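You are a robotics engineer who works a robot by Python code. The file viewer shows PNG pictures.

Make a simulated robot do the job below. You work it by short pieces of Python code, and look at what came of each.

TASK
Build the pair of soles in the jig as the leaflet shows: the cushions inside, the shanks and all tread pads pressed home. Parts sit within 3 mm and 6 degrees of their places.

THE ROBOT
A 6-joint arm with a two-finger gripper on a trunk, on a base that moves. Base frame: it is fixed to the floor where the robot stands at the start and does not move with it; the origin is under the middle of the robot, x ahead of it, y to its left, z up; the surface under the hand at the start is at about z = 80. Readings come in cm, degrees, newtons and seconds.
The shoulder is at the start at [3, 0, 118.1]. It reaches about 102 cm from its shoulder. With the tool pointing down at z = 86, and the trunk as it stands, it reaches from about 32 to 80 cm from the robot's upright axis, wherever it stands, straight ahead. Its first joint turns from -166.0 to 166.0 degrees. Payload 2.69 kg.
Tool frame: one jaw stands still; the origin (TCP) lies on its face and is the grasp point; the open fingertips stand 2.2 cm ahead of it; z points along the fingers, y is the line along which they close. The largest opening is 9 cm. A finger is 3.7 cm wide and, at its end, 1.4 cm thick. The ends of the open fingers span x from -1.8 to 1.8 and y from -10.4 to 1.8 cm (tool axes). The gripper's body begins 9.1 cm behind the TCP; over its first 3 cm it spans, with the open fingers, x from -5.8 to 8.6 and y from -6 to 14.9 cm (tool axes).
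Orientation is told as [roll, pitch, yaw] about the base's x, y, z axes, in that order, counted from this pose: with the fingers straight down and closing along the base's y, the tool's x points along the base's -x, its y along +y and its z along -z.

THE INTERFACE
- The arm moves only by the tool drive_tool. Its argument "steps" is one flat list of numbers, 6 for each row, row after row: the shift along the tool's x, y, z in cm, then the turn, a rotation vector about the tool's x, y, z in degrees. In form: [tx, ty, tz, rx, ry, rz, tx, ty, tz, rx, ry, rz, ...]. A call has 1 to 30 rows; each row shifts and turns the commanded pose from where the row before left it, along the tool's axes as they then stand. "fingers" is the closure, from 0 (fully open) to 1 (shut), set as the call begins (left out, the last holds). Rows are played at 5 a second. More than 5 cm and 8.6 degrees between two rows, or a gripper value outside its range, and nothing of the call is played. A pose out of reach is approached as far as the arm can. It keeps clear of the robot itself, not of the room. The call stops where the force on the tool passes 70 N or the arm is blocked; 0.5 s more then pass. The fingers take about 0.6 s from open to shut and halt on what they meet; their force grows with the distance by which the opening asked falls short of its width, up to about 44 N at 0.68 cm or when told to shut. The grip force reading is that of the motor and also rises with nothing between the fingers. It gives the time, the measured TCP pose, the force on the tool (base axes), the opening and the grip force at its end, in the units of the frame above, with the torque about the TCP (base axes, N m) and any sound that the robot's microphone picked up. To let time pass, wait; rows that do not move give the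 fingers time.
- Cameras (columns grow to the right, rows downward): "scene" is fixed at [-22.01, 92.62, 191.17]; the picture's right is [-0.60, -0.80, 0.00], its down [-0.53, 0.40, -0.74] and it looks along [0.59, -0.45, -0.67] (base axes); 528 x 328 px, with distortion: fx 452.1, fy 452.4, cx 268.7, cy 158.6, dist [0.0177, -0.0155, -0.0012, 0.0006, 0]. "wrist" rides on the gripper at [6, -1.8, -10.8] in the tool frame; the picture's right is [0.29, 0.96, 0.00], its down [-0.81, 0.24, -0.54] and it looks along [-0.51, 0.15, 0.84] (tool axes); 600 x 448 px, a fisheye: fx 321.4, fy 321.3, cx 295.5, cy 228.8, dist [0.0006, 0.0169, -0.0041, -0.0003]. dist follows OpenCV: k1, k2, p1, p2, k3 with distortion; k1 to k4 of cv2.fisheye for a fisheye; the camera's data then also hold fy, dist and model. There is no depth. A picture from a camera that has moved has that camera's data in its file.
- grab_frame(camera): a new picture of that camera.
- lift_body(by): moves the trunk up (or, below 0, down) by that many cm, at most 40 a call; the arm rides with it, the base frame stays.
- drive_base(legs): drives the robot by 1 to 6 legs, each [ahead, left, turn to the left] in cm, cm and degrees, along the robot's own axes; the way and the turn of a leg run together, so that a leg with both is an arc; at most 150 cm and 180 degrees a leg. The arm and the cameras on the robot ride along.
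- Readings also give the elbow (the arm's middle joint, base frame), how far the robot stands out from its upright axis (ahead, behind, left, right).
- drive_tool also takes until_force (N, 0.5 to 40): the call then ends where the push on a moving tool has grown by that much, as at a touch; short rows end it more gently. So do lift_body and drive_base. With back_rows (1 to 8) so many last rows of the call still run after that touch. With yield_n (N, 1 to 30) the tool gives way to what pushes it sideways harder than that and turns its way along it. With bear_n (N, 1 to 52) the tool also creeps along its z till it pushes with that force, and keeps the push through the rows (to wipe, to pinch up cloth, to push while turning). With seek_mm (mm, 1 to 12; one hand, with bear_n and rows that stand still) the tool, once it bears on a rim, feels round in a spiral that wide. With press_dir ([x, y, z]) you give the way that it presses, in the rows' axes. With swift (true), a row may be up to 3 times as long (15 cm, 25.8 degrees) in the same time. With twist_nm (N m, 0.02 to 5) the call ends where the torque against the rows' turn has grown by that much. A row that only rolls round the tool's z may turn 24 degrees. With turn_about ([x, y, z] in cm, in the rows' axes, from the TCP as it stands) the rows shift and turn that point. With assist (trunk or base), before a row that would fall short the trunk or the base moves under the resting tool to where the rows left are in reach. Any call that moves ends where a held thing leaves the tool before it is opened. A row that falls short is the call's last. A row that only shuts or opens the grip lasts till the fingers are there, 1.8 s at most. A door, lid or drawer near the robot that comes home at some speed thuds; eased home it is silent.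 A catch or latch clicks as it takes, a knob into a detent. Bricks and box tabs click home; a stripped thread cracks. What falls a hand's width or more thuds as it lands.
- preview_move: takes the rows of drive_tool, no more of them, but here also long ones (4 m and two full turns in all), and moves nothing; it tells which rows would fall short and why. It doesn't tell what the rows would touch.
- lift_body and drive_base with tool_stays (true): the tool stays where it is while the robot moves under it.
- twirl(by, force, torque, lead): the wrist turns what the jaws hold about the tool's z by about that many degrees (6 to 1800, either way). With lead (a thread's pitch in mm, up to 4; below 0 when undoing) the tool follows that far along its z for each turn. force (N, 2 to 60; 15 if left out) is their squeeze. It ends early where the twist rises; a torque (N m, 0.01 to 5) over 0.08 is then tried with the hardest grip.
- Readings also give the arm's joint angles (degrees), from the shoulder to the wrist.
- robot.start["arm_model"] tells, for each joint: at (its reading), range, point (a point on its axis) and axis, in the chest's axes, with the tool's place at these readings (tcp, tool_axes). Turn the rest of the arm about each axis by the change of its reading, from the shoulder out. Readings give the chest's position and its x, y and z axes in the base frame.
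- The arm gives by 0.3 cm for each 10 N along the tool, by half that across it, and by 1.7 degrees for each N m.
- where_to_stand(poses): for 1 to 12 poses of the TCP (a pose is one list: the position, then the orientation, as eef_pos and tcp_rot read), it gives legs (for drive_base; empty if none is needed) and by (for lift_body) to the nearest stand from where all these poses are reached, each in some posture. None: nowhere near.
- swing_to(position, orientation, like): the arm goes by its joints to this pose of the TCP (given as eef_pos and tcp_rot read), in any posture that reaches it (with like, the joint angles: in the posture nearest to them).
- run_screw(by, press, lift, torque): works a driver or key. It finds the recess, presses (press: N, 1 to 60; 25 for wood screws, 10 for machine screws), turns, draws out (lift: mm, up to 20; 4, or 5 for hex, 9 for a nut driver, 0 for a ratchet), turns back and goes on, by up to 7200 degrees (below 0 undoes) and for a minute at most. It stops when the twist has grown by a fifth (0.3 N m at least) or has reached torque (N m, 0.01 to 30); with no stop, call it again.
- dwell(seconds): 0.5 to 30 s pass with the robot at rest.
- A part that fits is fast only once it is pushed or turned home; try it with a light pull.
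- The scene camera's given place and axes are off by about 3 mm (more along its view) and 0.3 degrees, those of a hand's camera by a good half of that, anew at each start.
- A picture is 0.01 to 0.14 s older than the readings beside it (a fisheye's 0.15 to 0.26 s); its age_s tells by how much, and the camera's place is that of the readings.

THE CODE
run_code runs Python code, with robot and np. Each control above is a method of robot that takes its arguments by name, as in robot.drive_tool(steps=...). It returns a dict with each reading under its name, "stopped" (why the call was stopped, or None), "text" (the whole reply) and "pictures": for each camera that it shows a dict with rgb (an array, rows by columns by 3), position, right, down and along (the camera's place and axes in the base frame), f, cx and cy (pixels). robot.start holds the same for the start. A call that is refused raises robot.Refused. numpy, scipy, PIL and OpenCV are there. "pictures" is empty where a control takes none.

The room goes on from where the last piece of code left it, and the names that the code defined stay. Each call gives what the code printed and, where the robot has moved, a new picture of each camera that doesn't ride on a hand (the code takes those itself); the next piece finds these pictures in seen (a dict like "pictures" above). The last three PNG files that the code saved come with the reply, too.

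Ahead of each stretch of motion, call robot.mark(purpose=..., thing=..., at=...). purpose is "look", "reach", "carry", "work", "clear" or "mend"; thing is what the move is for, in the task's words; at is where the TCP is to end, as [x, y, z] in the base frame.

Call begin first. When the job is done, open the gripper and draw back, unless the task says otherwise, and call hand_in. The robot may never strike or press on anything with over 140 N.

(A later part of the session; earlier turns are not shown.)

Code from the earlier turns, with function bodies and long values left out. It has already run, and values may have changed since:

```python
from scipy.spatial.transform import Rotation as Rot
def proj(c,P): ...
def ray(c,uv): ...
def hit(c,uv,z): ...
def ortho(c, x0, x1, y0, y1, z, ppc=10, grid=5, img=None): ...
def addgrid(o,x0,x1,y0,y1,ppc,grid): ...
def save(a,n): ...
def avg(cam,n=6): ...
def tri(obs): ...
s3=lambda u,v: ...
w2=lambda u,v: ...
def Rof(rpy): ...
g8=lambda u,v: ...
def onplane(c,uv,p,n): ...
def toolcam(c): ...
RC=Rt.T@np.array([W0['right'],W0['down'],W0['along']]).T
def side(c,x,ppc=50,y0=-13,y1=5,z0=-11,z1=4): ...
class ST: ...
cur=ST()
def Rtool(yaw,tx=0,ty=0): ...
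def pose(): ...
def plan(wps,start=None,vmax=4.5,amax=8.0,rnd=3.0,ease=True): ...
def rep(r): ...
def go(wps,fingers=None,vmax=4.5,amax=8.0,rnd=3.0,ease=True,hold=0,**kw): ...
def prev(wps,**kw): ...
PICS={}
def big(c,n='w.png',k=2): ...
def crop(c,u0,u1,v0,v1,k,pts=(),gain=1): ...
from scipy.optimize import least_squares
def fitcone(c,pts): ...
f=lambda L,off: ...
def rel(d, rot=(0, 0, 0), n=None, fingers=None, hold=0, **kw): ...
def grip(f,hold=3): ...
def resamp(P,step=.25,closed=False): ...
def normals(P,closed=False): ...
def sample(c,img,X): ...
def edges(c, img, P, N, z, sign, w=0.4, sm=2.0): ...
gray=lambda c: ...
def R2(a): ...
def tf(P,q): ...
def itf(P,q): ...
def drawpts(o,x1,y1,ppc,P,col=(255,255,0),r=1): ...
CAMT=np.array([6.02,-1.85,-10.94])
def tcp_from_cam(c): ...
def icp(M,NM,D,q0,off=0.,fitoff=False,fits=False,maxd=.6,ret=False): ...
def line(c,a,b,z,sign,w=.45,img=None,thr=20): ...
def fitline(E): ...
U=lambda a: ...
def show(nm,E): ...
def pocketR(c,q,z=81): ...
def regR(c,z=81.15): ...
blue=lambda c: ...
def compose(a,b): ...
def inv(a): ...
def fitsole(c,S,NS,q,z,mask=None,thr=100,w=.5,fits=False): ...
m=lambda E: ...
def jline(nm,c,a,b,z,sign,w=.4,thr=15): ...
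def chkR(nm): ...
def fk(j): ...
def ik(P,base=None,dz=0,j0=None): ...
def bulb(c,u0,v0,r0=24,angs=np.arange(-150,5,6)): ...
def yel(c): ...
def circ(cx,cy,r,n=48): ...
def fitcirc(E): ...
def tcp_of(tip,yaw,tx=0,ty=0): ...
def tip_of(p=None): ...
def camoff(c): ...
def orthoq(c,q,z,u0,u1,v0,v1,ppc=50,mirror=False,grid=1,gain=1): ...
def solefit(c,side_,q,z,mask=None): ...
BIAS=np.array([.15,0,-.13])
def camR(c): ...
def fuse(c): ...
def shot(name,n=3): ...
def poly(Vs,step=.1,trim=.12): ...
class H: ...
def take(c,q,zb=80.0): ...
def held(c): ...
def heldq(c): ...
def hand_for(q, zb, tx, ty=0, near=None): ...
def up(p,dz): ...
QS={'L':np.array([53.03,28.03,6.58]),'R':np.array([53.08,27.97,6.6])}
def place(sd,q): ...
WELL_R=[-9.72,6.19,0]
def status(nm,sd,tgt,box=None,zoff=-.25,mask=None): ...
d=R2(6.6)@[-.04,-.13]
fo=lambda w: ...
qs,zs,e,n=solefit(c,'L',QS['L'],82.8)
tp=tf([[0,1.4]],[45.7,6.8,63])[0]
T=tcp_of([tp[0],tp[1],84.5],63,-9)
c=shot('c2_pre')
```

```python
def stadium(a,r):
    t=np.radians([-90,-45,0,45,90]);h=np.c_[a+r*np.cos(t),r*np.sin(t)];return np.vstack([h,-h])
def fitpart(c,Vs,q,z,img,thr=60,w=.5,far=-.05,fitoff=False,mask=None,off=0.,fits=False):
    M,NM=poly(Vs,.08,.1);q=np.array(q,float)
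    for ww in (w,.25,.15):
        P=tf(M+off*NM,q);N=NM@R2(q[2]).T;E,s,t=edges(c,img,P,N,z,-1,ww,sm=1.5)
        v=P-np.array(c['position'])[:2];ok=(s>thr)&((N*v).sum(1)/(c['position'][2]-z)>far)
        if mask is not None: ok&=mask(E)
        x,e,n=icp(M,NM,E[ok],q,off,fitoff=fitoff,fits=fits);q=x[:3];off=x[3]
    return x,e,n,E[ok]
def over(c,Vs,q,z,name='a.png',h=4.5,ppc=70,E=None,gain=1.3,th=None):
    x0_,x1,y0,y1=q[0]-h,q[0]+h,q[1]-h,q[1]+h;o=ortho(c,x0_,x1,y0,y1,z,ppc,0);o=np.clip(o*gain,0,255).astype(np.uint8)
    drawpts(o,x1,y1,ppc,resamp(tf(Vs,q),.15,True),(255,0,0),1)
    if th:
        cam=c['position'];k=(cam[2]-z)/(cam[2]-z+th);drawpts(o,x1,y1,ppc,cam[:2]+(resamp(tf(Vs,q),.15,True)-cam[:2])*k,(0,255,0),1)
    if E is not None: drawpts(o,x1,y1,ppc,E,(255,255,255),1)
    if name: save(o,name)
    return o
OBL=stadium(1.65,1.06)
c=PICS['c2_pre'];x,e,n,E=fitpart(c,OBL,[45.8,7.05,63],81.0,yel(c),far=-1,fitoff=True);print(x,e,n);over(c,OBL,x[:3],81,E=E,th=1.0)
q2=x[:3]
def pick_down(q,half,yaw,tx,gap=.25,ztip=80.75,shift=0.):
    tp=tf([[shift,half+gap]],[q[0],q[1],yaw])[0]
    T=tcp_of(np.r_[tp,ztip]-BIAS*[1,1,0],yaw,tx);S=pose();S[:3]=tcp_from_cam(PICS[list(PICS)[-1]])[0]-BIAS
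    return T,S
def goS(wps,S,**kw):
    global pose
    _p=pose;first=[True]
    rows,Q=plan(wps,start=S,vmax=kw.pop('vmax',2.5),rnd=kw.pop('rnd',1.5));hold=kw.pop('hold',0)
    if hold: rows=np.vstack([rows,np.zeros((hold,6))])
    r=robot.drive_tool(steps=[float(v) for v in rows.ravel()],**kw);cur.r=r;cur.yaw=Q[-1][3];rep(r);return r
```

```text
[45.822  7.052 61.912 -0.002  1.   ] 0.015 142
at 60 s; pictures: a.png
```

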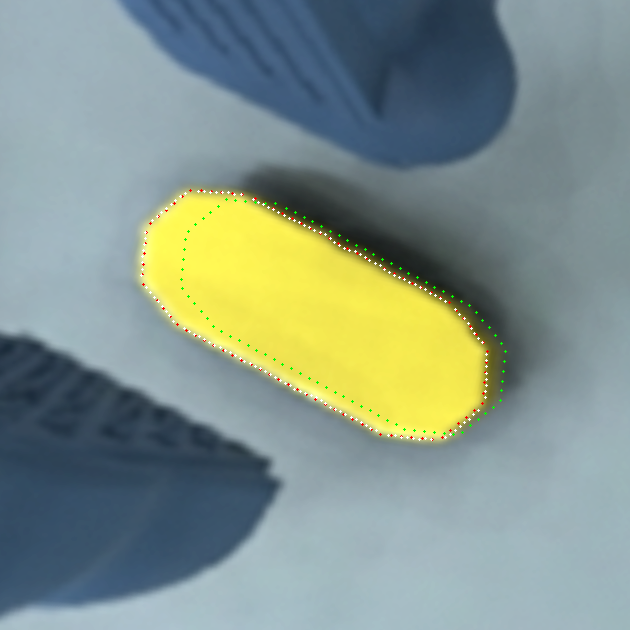

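```python
T,S=pick_down(q2,1.06,q2[2],-9)
r=goS([T],S)
r=rel([0,0,-0.9],n=4,until_force=3);print(tip_of())
grip(fo(1.75),4)
c=shot('c2_grip');x,e,n,E=fitpart(c,OBL,q2,81.0,yel(c),far=-1,fitoff=True);print(x,e,n);over(c,OBL,x[:3],81,E=E,th=1.0);print(tcp_from_cam(c))
```

```text
t 60.6 pose [44.85  7.59 82.99 62.18 -9.2   0.3 ] F [0.2, -0.2, -0.2] M [0.03, 0.02, -0.01] open 3.27 0.0 j [27.9, 27.2, 0.0, 129.5, -0.5, 32.4, -89.6] stop None
   >> joints allow a turn about the tool's z of: [260.0, -80.0]
t 62.0 pose [44.89  7.51 82.27 62.18 -9.    0.2 ] F [-0.8, 0.1, 0.7] M [-0.01, -0.05, -0.01] open 3.27 0.0 j [28.0, 28.0, 0.0, 129.4, -0.4, 31.5, -89.8] stop stopped in row 4: the force on the tool changed by as much as was asked; the commanded pose now lies on the row's line, as far along as the tool got
   >> joints allow a turn about the tool's z of: [260.0, -80.0]
   >> stopped in row 4: the force on the tool changed by as much as was asked; the commanded pose now lies on the row's line, as far along as the tool got
[44.58202882  7.66380023 80.09709889]
t 63.5 pose [45.05  7.47 82.59 62.08 -8.8   0.3 ] F [0.4, 0.0, 5.5] M [-0.1, -0.09, 0.02] open 1.78 0.4 j [28.0, 27.7, 0.0, 129.4, -0.4, 31.6, -89.8] stop None
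   >> mean force: [0.61, 0.15, 4.09]
   >> joints allow a turn about the tool's z of: [260.0, -80.0]
[45.677  6.931 63.726 -0.114  1.   ] 0.033 102
(array([45.07801805,  7.52411565, 82.52572714]), np.float64(62.26088334665313))
at 63 s; pictures: scene, a.png
```

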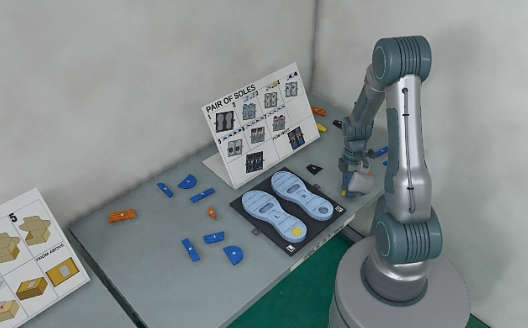

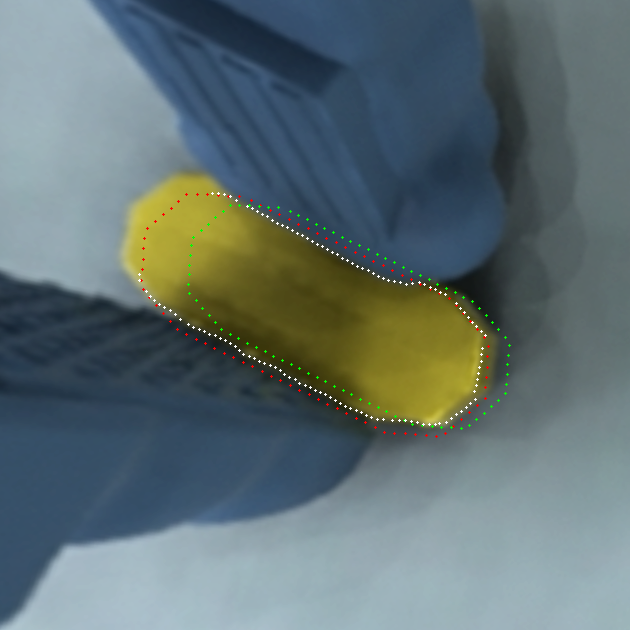

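```python
c=PICS['c2_grip'];save(crop(c,130,380,90,300,5,gain=1.5),'a.png');save(side(c,1.0),'b.png')
```

```text
at 63 s; pictures: a.png, b.png
```

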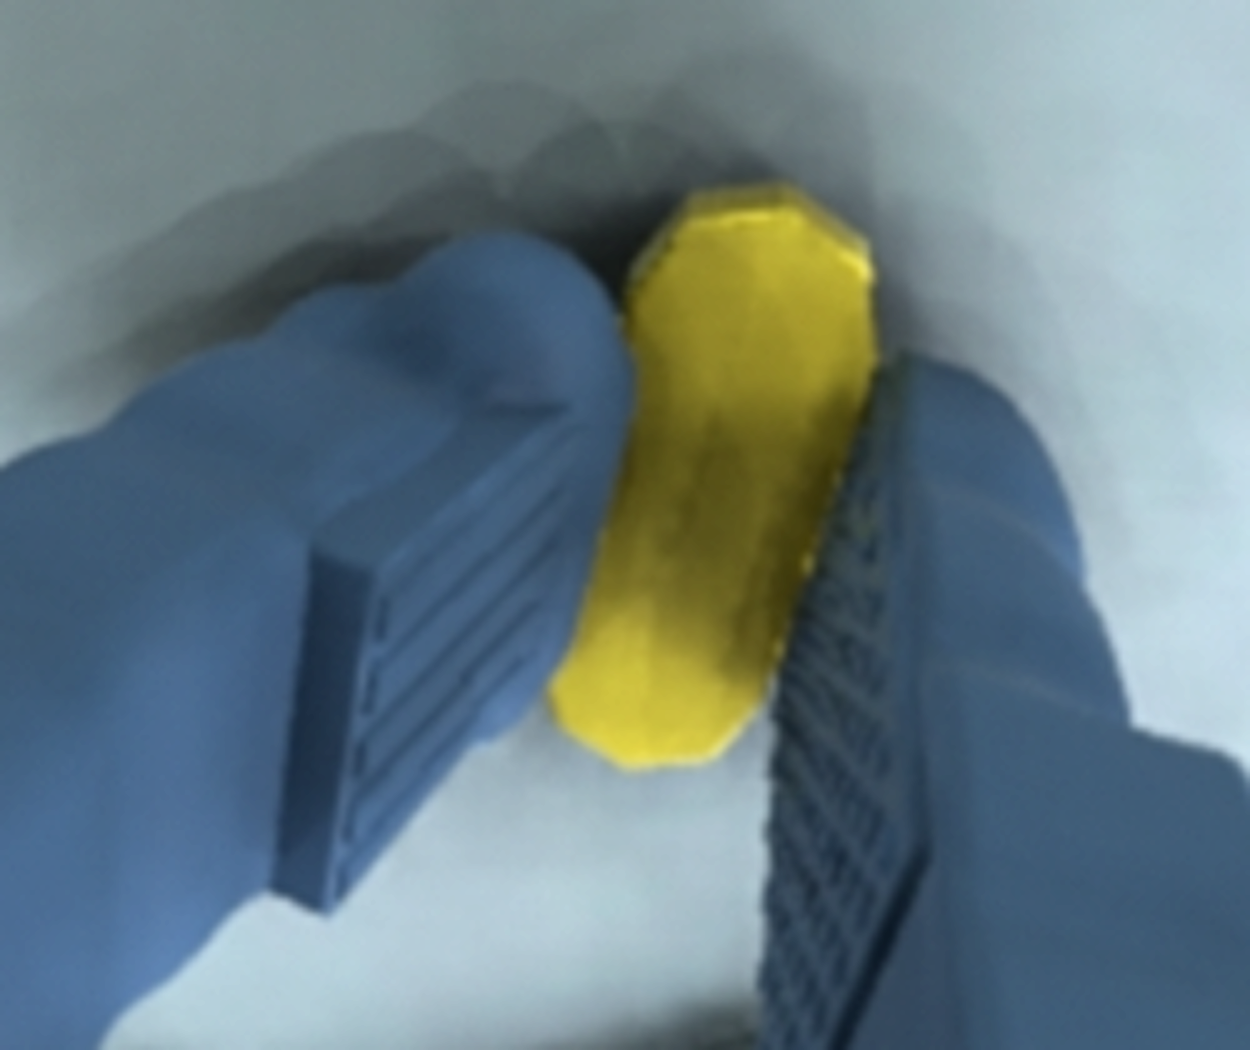

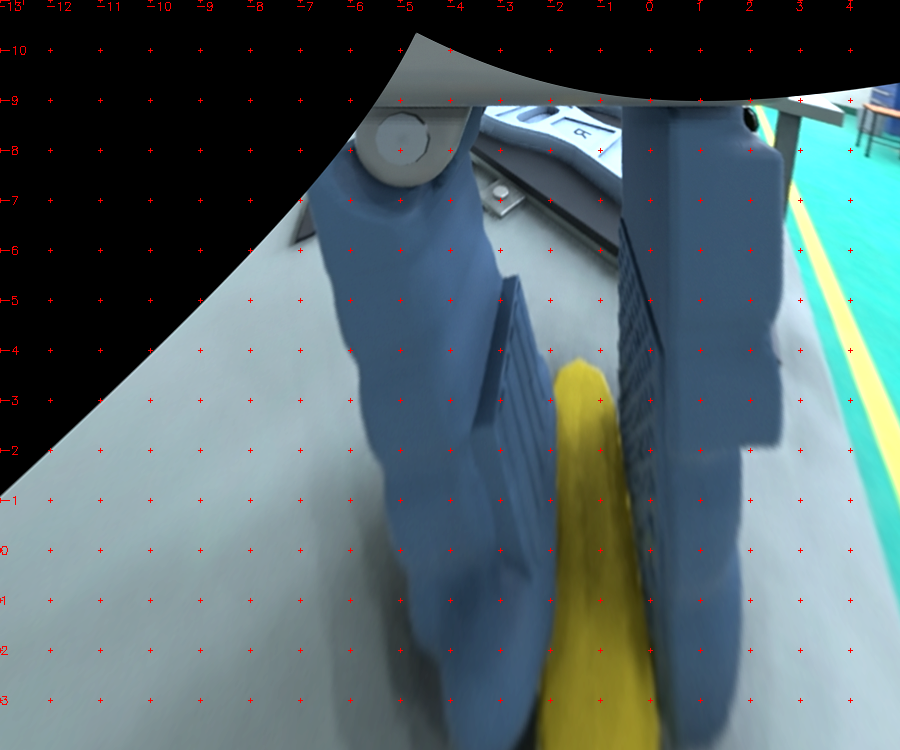

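```python
cp=lambda L,u0,v0,k:np.array([(u0+(u+.5)/k-.5,v0+(v+.5)/k-.5) for u,v in L])
uv=cp([(790,207),(697,224),(866,268),(630,770),(549,703),(716,758)],130,90,5)
a,r_=1.65,1.06;s7=r_*.7071
X=np.array([(-a-r_,0,0),(-a-s7,-s7,0),(-a-s7,s7,0),(a+r_,0,0),(a+s7,-s7,0),(a+s7,s7,0)])
def f(v): return (proj(c,X@Rot.from_euler('xyz',v[3:],degrees=True).as_matrix().T+v[:3])-uv).ravel()
s=least_squares(f,[45.8,7.1,81,0,0,62]);print(s.x,np.round(s.fun,1))
s=least_squares(lambda v:f(np.r_[v[:3],0,0,v[3]]),[45.8,7.1,81,62]);print(s.x,np.round(s.fun,1))
Rt=Rtool(*c['pose'][3:]);print(Rt.T@(s.x[:3]-tcp_from_cam(c)[0]))
pts=bulb(c,231,159,24,np.arange(-140,-30,6));n,a_,e=fitcone(c,pts);print(a_,e)
for x in (.6,1.0,1.4): t=(x-6.02)/n[0];print('   ',np.round(CAMT+n*t,2),round(t*np.sin(a_),2))
pts=bulb(PICS['c1_grip'],207,154,24,np.arange(-140,-10,6));n,a_,e=fitcone(c,pts);print(a_,e)
for x in (.6,1.0,1.4): t=(x-6.02)/n[0];print('   ',np.round(CAMT+n*t,2),round(t*np.sin(a_),2))
pts=bulb(PICS['c1_low'],181,147,24,np.arange(-140,-10,6));n,a_,e=fitcone(c,pts);print(a_,e)
for x in (.6,1.0,1.4): t=(x-6.02)/n[0];print('   ',np.round(CAMT+n*t,2),round(t*np.sin(a_),2))
```

```text
[45.90172847  7.2647989  80.51063818 14.20206929 -7.2523816  60.44853891] [ 0.3  0.4 -0.3 -1.2 -0.1  0.4 -0.7 -1.4  1.9  1.8 -1.1  0.1]
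[45.90096806  7.00635075 81.10485977 61.6639867 ] [ 0.8  0.4 -1.4 -0.2  1.2 -0.1 -0.8 -1.8  1.   3.6 -0.8 -2.1]
[ 0.06505937 -1.1755868   1.25616648]
0.07901350109741635 [ 3.98  3.22  0.78 -0.9  -1.57 -5.01 -5.98  2.57  1.45 -0.33 -0.78 -2.88 -2.77 -1.53  0.17  3.14 -1.67  3.47  1.77]
    [ 0.6  -3.23  2.67] 1.16
    [ 1.   -3.13  1.66] 1.08
    [ 1.4  -3.03  0.66] 0.99
0.0752011250149713 [ 0.12 -0.08  0.17 -0.02 -0.12 -0.06  0.06 -0.17 -0.2  -0.02  0.12  0.16  0.17  0.03 -0.04 -0.07 -0.13 -0.04  0.24  0.08 -0.13 -0.06]
    [ 0.6  -4.33  2.26] 1.09
    [ 1.   -4.14  1.28] 1.01
    [ 1.4  -3.96  0.31] 0.93
0.07476905383407914 [ 0.06 -0.02 -0.25  0.01  0.02  0.03  0.14  0.05  0.07  0.13 -0.09 -0.02 -0.03  0.05 -0.06  0.03 -0.26  0.07  0.01 -0.06 -0.39  0.5 ]
    [ 0.6  -5.59  2.26] 1.1
    [ 1.   -5.31  1.29] 1.02
    [ 1.4  -5.04  0.31] 0.94
at 63 s; pictures: none, as the robot has not moved
```

```python
grip(fo(1.4),3)
c=shot('c2_grip2');save(np.hstack([crop(k,180,330,100,270,5,gain=1.5) for k in (PICS['c2_grip'],c)]),'a.png')
```

```text
t 64.7 pose [44.96  7.37 82.65 62.08 -8.8   0.2 ] F [2.3, -1.5, 8.5] M [-0.08, -0.23, 0.04] open 1.6 0.1 j [28.1, 27.7, 0.0, 129.3, -0.2, 31.7, -90.1] stop None
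   >> mean force: [0.57, -0.36, 7.35]
   >> joints allow a turn about the tool's z of: [260.0, -80.0]
at 65 s; pictures: scene, a.png
```

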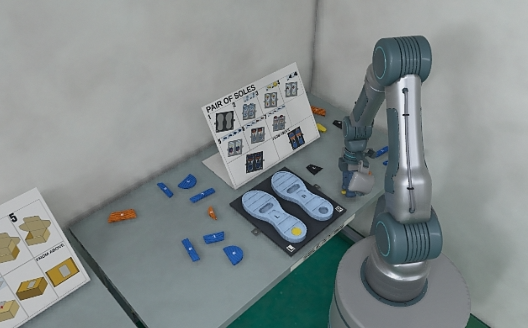

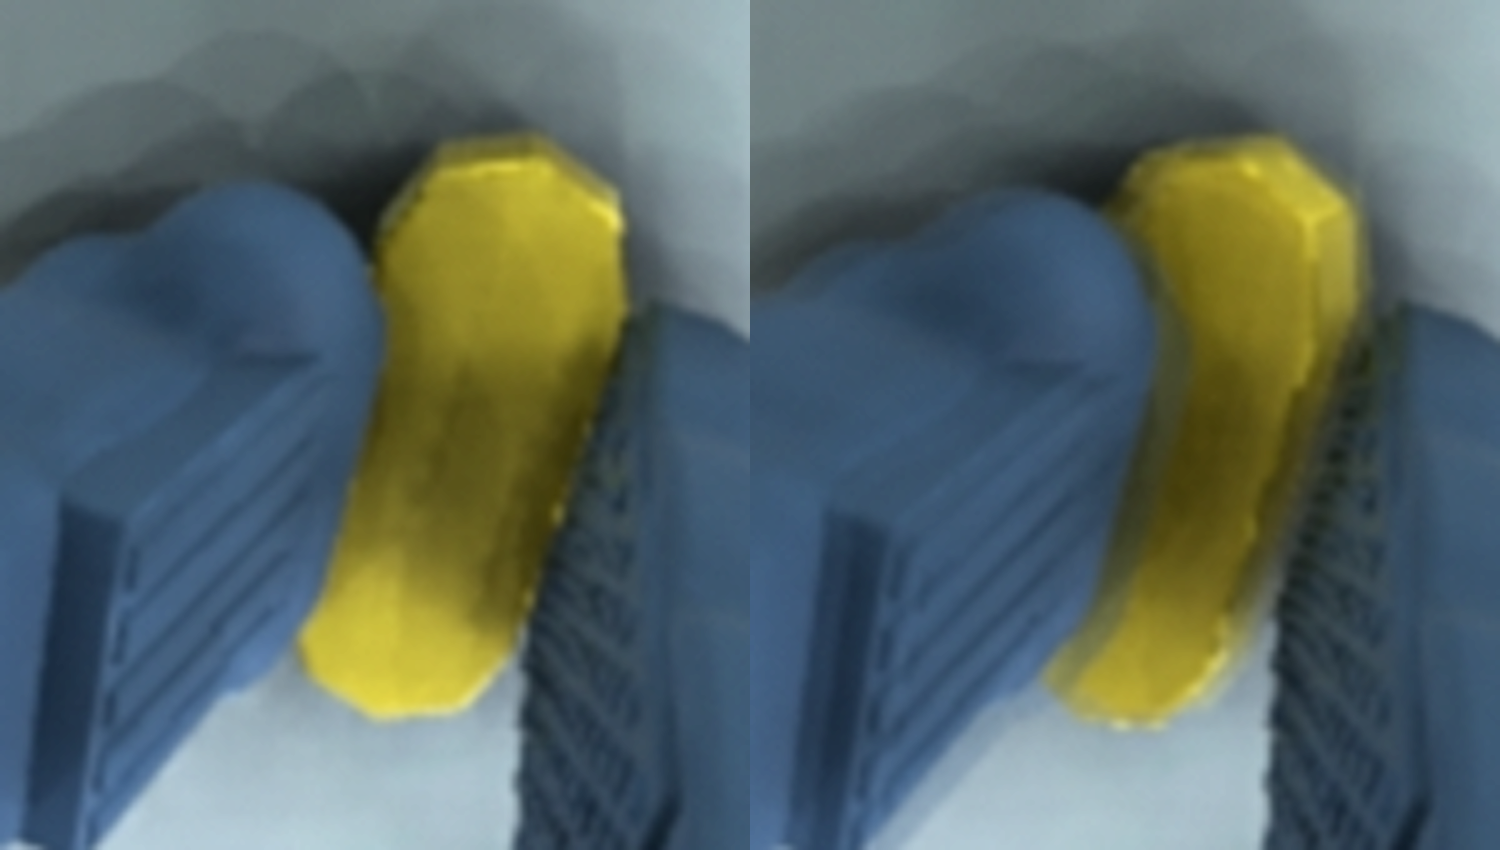

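```python
c0=shot('tmp',1)
robot.mark(purpose='mend',thing='oblong cushion',at=[44.9,7.5,82.5])
grip(fo(2.6),4)
c=shot('c2_open');save(np.hstack([crop(k,150,330,100,270,4,gain=1.5) for k in (c0,c)]),'a.png')
x,e,n,E=fitpart(c,OBL,q2,81.0,yel(c),far=-1,fitoff=True);print(x,e,n);over(c,OBL,x[:3],81,'b.png',E=E,th=1.0);print(tcp_from_cam(c))
```

```text
t 66.4 pose [44.98  7.33 82.65 62.4  -8.8   0.  ] F [0.3, -0.4, 0.0] M [-0.02, 0.01, -0.01] open 2.58 0.1 j [28.2, 27.6, 0.0, 129.3, -0.1, 31.7, -90.3] stop None
   >> mean force: [0.31, -0.05, 0.28]
   >> joints allow a turn about the tool's z of: [260.0, -80.0]
[46.012  7.216 62.248  0.298  1.   ] 0.027 52
(array([45.03840134,  7.40271825, 82.54949278]), np.float64(62.304500223394946))
at 66 s; pictures: scene, a.png, b.png
```

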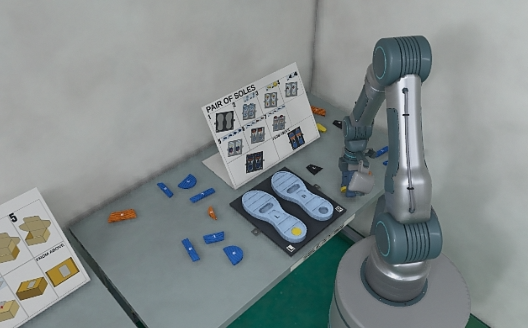

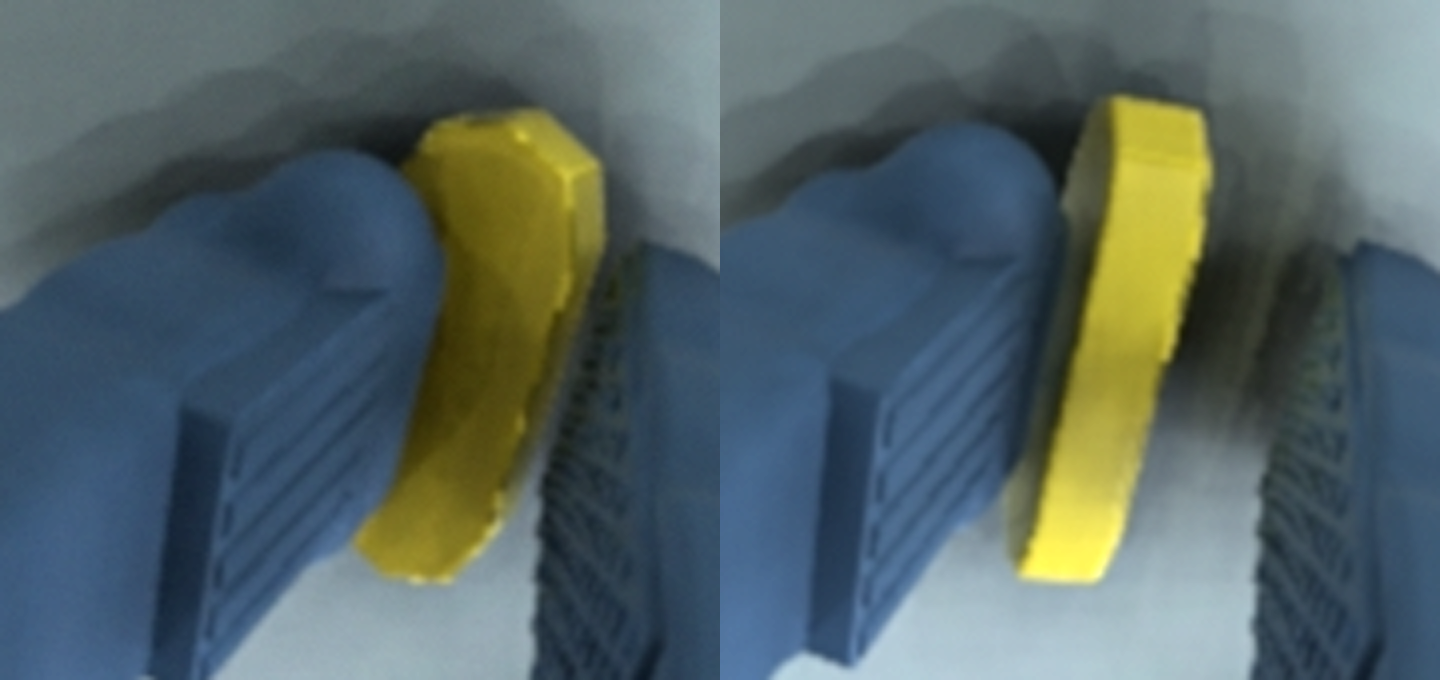

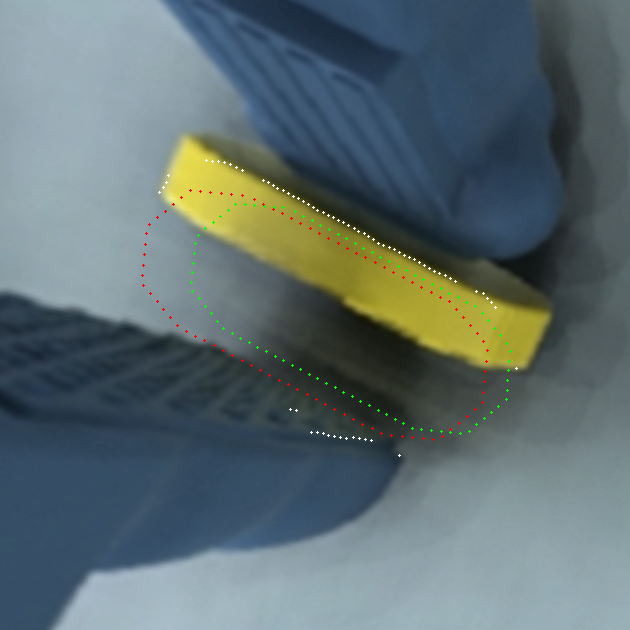

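```python
robot.mark(purpose='mend',thing='oblong cushion',at=[42.9,8.5,83.0])
r=rel([0,0,.4],n=1,fingers=fo(3.9),hold=1)
d=R2(62.3)@[0,2.45]
r=rel([d[0],d[1],0],n=5,hold=3)
c=shot('c2_flat');save(crop(c,130,380,90,300,4,gain=1.3),'a.png')
```

```text
t 67.1 pose [44.95  7.42 82.77 62.4  -8.8   0.  ] F [-0.1, 0.3, -0.2] M [0.01, -0.01, -0.02] open 3.91 0.1 j [28.1, 27.4, 0.0, 129.5, -0.1, 31.8, -90.4] stop None
   >> joints allow a turn about the tool's z of: [260.0, -80.0]
t 68.8 pose [42.62  8.86 82.72 62.4  -8.9  -0.  ] F [-0.1, 0.6, -0.2] M [0.03, -0.01, 0.0] open 3.91 0.1 j [28.0, 25.4, 0.0, 133.8, 0.0, 29.5, -90.3] stop None
   >> mean force: [-0.12, -0.06, -0.05]
   >> joints allow a turn about the tool's z of: [260.0, -80.0]
at 69 s; pictures: scene, a.png
```

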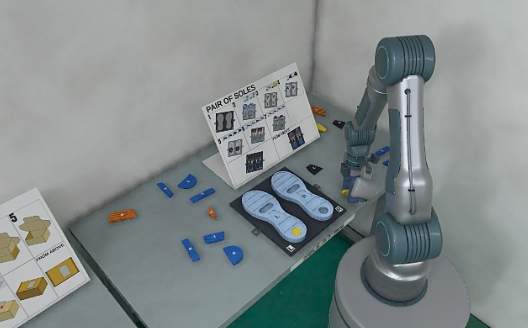

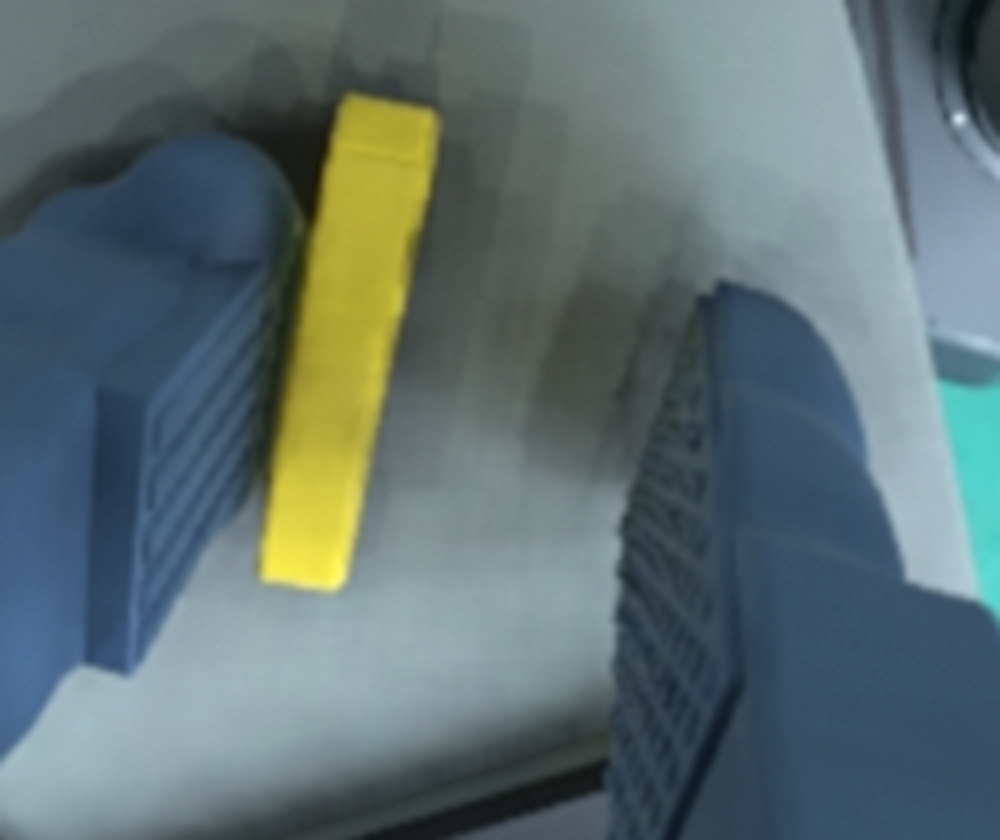

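```python
d=R2(62.3)@[0,1.3]
r=rel([d[0],d[1],1.1],n=5,hold=3)
c=shot('c2_flat');save(crop(c,130,380,90,300,4,gain=1.3),'a.png')
```

```text
t 70.5 pose [41.55  9.28 83.98 62.4  -8.8   0.  ] F [0.1, -0.4, 0.6] M [-0.01, -0.02, 0.04] open 3.91 0.1 j [28.1, 22.8, 0.0, 135.7, -0.1, 30.2, -90.4] stop None
   >> mean force: [-0.03, -0.2, 0.0]
   >> joints allow a turn about the tool's z of: [260.0, -80.0]
at 71 s; pictures: scene, a.png
```

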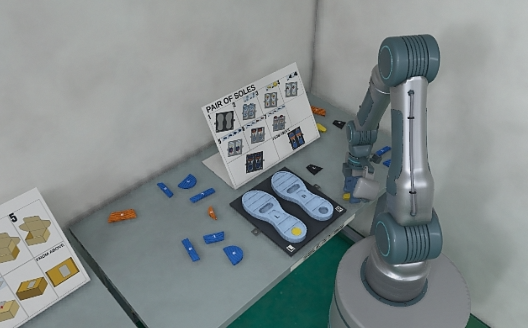

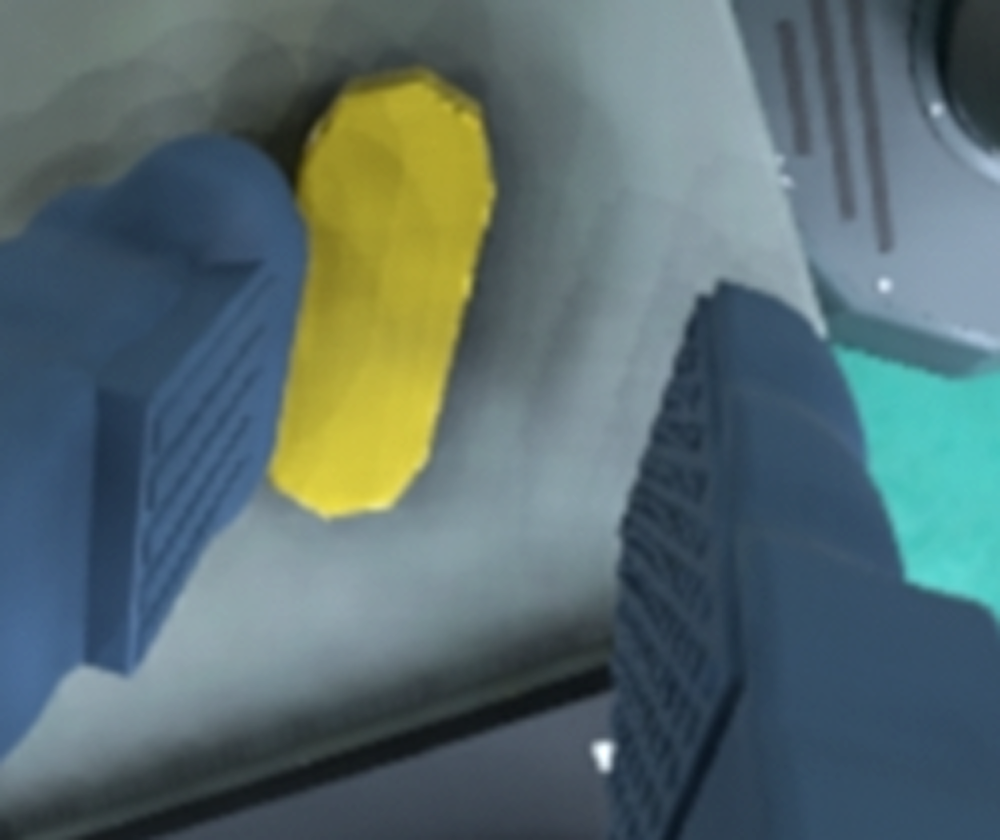

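```python
OBL=stadium(1.68,1.075)
c=PICS['c2_flat'];X=hit(c,cp([(420,80),(328,517)],130,90,4),80.8);q=np.r_[X.mean(0)[:2],np.degrees(np.arctan2(*(X[1]-X[0])[[1,0]]))];print(q)
x,e,n,E=fitpart(c,OBL,q,80.8,yel(c),far=-1,mask=lambda E:itf(E,q)[:,1]>-.7,w=.3);print(x,e,n);over(c,OBL,x[:3],80.8,'b.png',E=E,th=.8);q2=x[:3]
robot.mark(purpose='mend',thing='oblong cushion',at=[42.9,8.6,82.3])
T,S=pick_down(q2,1.075,q2[2],-9,gap=.25,ztip=81.3);print(T,S)
r=goS([T],S,fingers=fo(2.3),hold=2)
c=shot('c2_low');x,e,n,E=fitpart(c,OBL,q2,80.8,yel(c),far=-1,w=.3);print(x,e,n);over(c,OBL,x[:3],80.8,'a.png',E=E,th=.8)
def tipcam(c): 
    Rt=camR(c)@RC.T;return c['position']+Rt@(np.array([0,0,2.2])-CAMT)
print(itf([tipcam(c)[:2]],x[:3]),tipcam(c)[2])
```

```text
[44.42081212  7.90784094 62.28370485]
[44.434  7.922 61.752  0.     1.   ] 0.022 81
[43.41996724  8.38622268 83.47291435 61.752      -9.          0.        ] [41.5011717   9.32407291 83.98576293 62.4        -8.8         0.        ]
t 71.3 pose [43.37  8.37 83.47 61.32 -9.5  -0.2 ] F [0.3, -0.3, -0.2] M [0.01, -0.02, 0.01] open 2.27 0.0 j [28.2, 25.4, 0.0, 131.9, 0.4, 32.0, -89.9] stop None
   >> mean force: [0.72, -0.38, -0.09]
   >> joints allow a turn about the tool's z of: [260.0, -80.0]
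[44.263  8.021 62.38   0.     1.   ] 0.034 104
[[-0.03472281  1.23913374]] 81.19964593720391
at 71 s; pictures: scene, b.png, a.png
```

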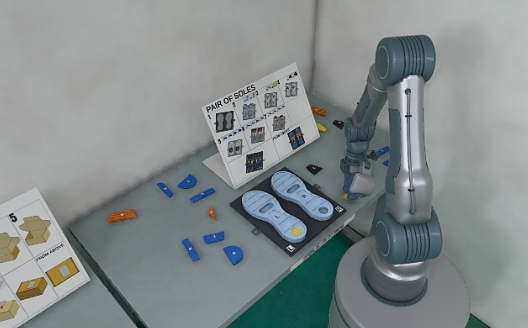

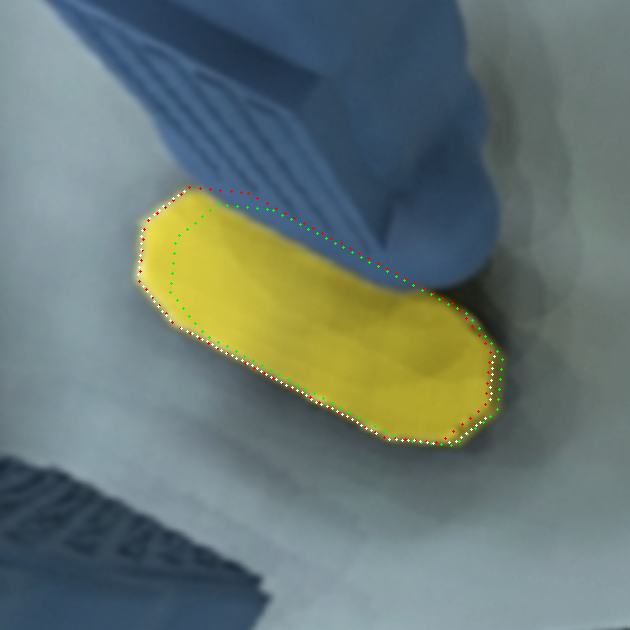

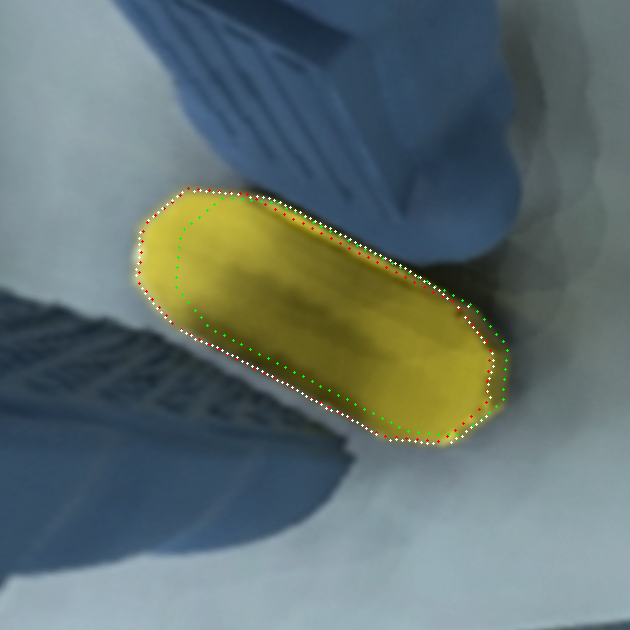

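```python
r=rel([0,0,-1.6],n=6,until_force=4);print(tip_of())
r=rel([0,0,-.2],n=1,hold=2);print(tip_of())
grip(fo(1.55),4)
c=shot('c2_grip');save(crop(c,130,380,90,300,4,gain=1.3),'a.png');print(tipcam(c))
```

```text
t 73.1 pose [43.47  8.37 82.28 61.32 -9.4  -0.2 ] F [1.2, -0.1, 0.7] M [-0.03, -0.02, 0.0] open 2.27 0.1 j [28.2, 27.3, 0.0, 131.8, 0.4, 30.2, -89.8] stop stopped in row 6: the force on the tool changed by as much as was asked; the commanded pose now lies on the row's line, as far along as the tool got
   >> joints allow a turn about the tool's z of: [260.0, -80.0]
   >> stopped in row 6: the force on the tool changed by as much as was asked; the commanded pose now lies on the row's line, as far along as the tool got
[43.15846469  8.54919806 80.10955447]
t 73.8 pose [43.46  8.38 82.28 61.31 -9.4  -0.1 ] F [0.1, 0.2, 7.3] M [0.03, 0.03, -0.02] open 2.27 0.0 j [28.1, 27.3, 0.0, 131.8, 0.3, 30.2, -89.6] stop None
   >> mean force: [-0.05, 1.07, 4.88]
   >> joints allow a turn about the tool's z of: [260.0, -80.0]
[43.14664553  8.5558753  80.10954455]
t 75.0 pose [43.45  8.38 82.28 61.3  -9.2  -0.  ] F [0.5, -0.5, 6.9] M [0.06, -0.02, -0.01] open 1.91 25.9 j [28.1, 27.2, 0.0, 131.9, 0.2, 29.9, -89.6] stop None
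   >> mean force: [-0.24, 0.57, 6.53]
   >> joints allow a turn about the tool's z of: [260.0, -80.0]
[43.2509122   8.46440473 79.98669717]
at 75 s; pictures: scene, a.png
```

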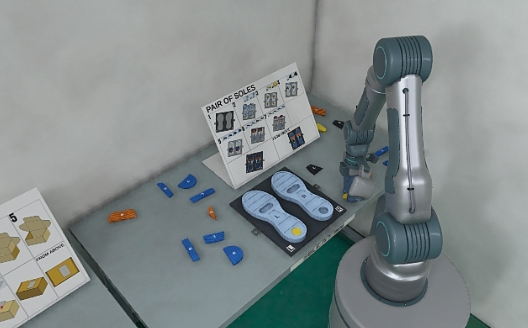

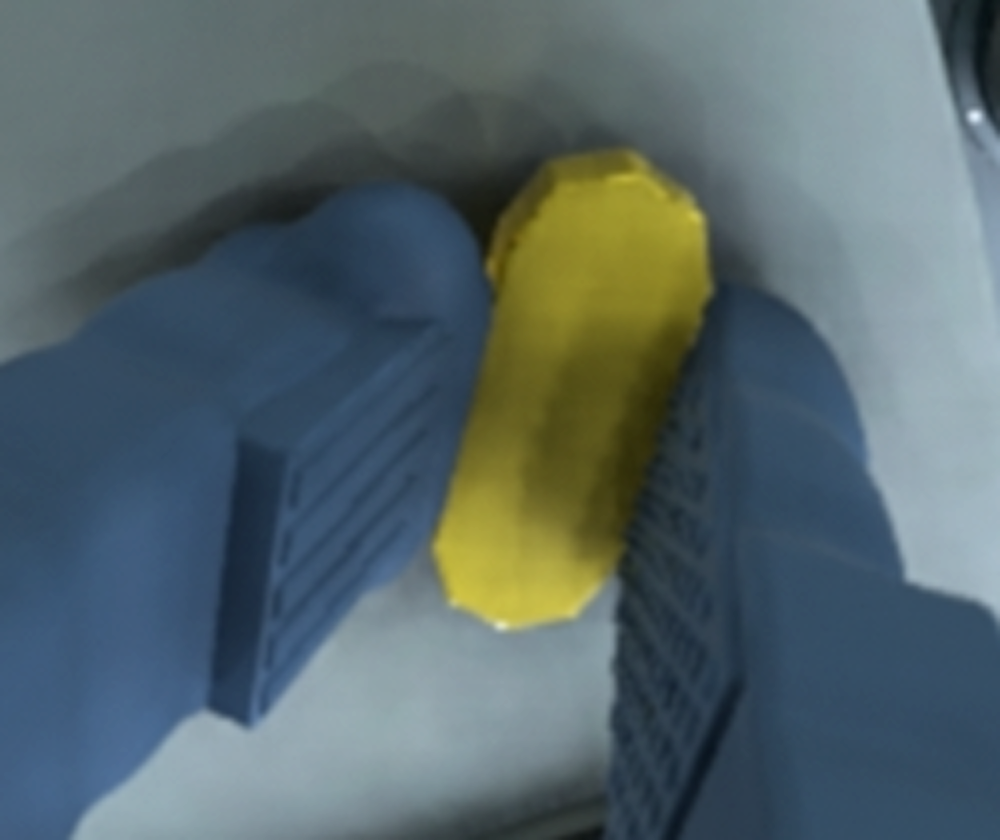

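```python
c=PICS['c2_grip'];cam=c['position']
x,e,n,E=fitpart(c,OBL,[44.2,8.05,61.5],80.8,yel(c),far=-1,w=.25,mask=lambda E:np.abs(itf(E,[44.2,8.05,61.5])[:,0])>1.75);print(x,e,n)
take(c,x[:3]);o1=over(c,OBL,x[:3],80.8,None,E=E,th=.8)
robot.mark(purpose='carry',thing='oblong cushion',at=[54.5,34.5,85])
T=hand_for(compose(QS['L'],[3.5,6.17,90]),83.3,-9.2);print(T,ik(T))
r=go([up(pose(),6),up(T,3.5),T],hold=2,rnd=4)
def slip(c,box=(200,330,100,270)):
    save(np.hstack([crop(k,*box,4,gain=1.4) for k in (H.ref,c)]),'c.png')
st_=status('c2_hov','L',np.array([3.5,6.17,90]),(-1,8,1,11.5));slip(st_[0]);save(o1,'a.png')
```

```text
[44.378  7.936 60.948  0.     1.   ] 0.035 46
[54.77643853 34.37519592 85.59109683 96.87810688 -9.2         0.        ] (array([-12. ,  30.3, 116.5,   1.2,  42.4, -85.8]), 0.0)
t 78.5 pose [54.68 34.44 85.43 96.71 -9.5  -0.1 ] F [-0.2, 0.1, 0.7] M [0.0, -0.01, 0.0] open 1.91 25.8 j [-12.0, 29.8, 0.0, 117.4, 1.5, 42.1, -85.9] stop None
   >> mean force: [0.07, 0.2, -0.27]
   >> joints allow a turn about the tool's z of: [250.0, -80.0]
sole [53.13  27.897  7.426] 82.77 0.016 228 | part [ 3.38   6.324 88.993] err [-0.12   0.154 -1.007] bottom over rim 0.35 part tilt [0.2 0.3]
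at 78 s; pictures: scene, b.png, c.png, a.png
```

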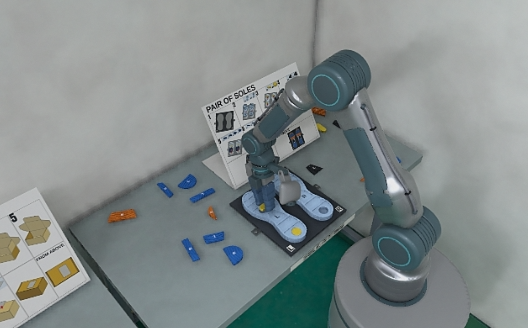

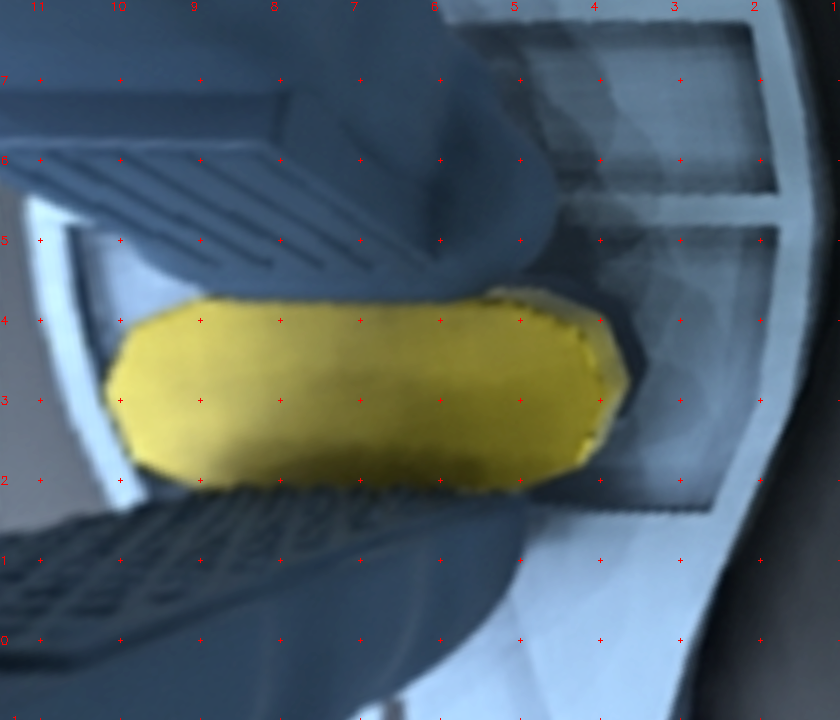

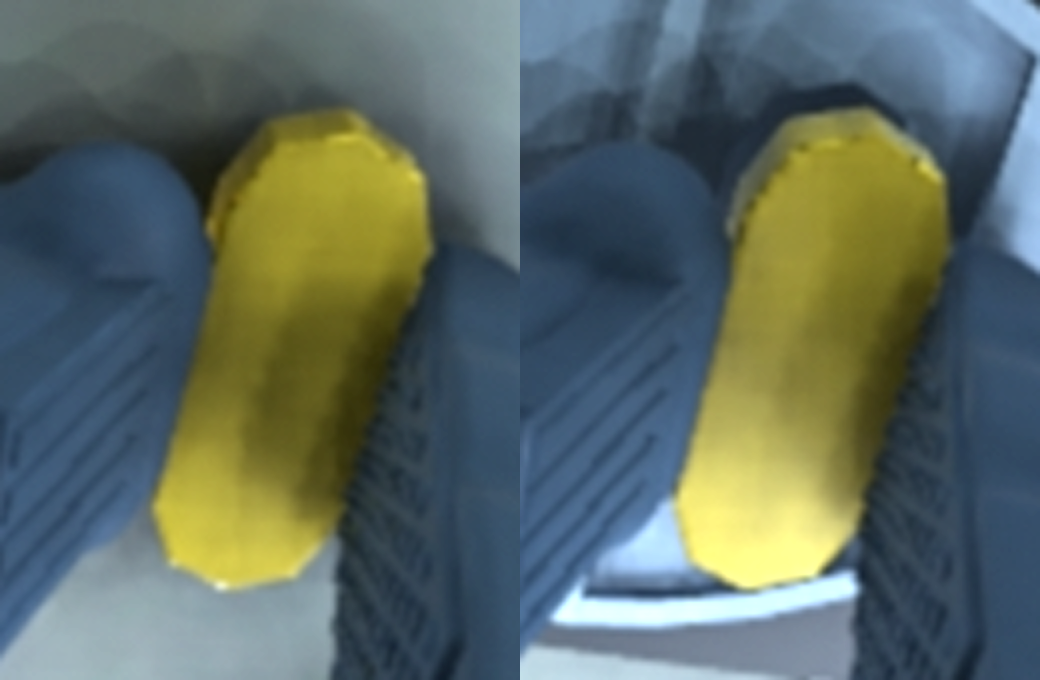

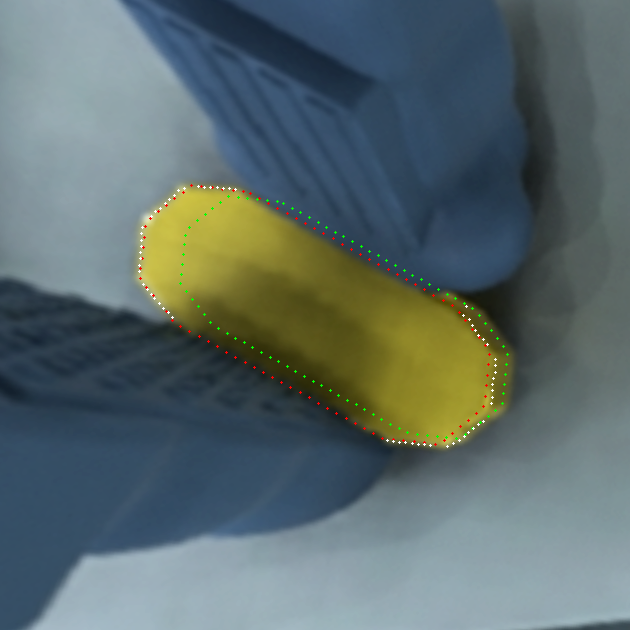

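```python
def fix(err,dz=0,n=1,hold=0,**kw):
    # err: (du,dv,dyaw) of the part in the sole frame; turn about the part's centre, vertical axis
    c=PICS[list(PICS)[-1]];p,_=held(c);tcp=tcp_from_cam(c)[0]
    d=-(R2(6.6)@np.array(err[:2]));a=-err[2];rr=tcp[:2]-p[:2];d=d+R2(a)@rr-rr
    Rt=Rtool(*pose()[3:]);return rel([d[0],d[1],dz],rot=Rt.T@[0,0,a],n=n,hold=hold,**kw)
fix([-.11,.12,-.8],-.15)
r=rel([0,0,-.8],n=4,until_force=3,hold=2)
st_=status('c2_in','L',np.array([3.5,6.17,90]),(-1,8,1,11.5))
```

```text
t 79.0 pose [54.96 34.35 85.29 97.58 -9.2   0.2 ] F [0.0, 0.4, 0.5] M [0.02, -0.01, -0.01] open 1.91 25.9 j [-12.0, 29.9, 0.0, 117.4, 0.7, 41.7, -86.1] stop None
   >> joints allow a turn about the tool's z of: [260.0, -80.0]
t 80.4 pose [54.76 34.26 84.77 97.58 -9.2   0.3 ] F [0.3, 0.0, 2.3] M [-0.02, -0.01, 0.0] open 1.91 25.6 j [-12.0, 30.5, 0.0, 117.4, 0.6, 41.1, -86.1] stop stopped in row 4: the force on the tool changed by as much as was asked; the commanded pose now lies on the row's line, as far along as the tool got
   >> joints allow a turn about the tool's z of: [260.0, -80.0]
   >> stopped in row 4: the force on the tool changed by as much as was asked; the commanded pose now lies on the row's line, as far along as the tool got
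sole [53.111 28.104  7.34 ] 82.78 0.016 229 | part [ 3.511  6.023 90.024] err [ 0.011 -0.147  0.024] bottom over rim -0.26 part tilt [-0.2  0.1]
at 80 s; pictures: scene, b.png
```

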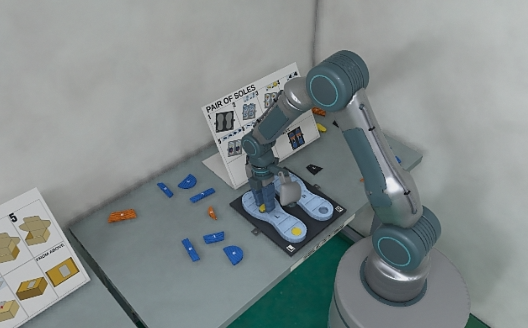

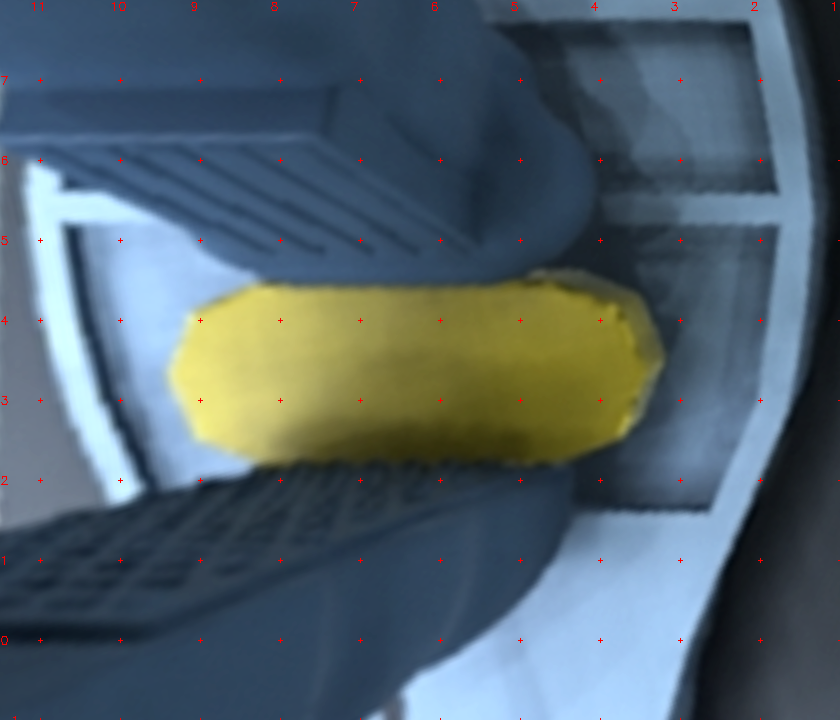

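```python
fix([0,-.18,0],0.03,hold=2)
st_=status('c2_in2','L',np.array([3.5,6.17,90]),(-1,8,1,11.5))
```

```text
t 81.0 pose [54.79 34.43 84.91 97.58 -9.2   0.3 ] F [0.4, -0.4, 1.2] M [-0.02, 0.01, -0.01] open 1.91 25.6 j [-12.2, 30.4, 0.0, 117.5, 0.7, 41.1, -86.0] stop None
   >> mean force: [0.64, -1.17, 1.57]
   >> joints allow a turn about the tool's z of: [260.0, -80.0]
sole [53.181 28.094  7.399] 82.82 0.017 229 | part [ 3.436  6.147 89.954] err [-0.064 -0.023 -0.046] bottom over rim -0.22 part tilt [-0.3  0. ]
at 81 s; pictures: scene, b.png
```

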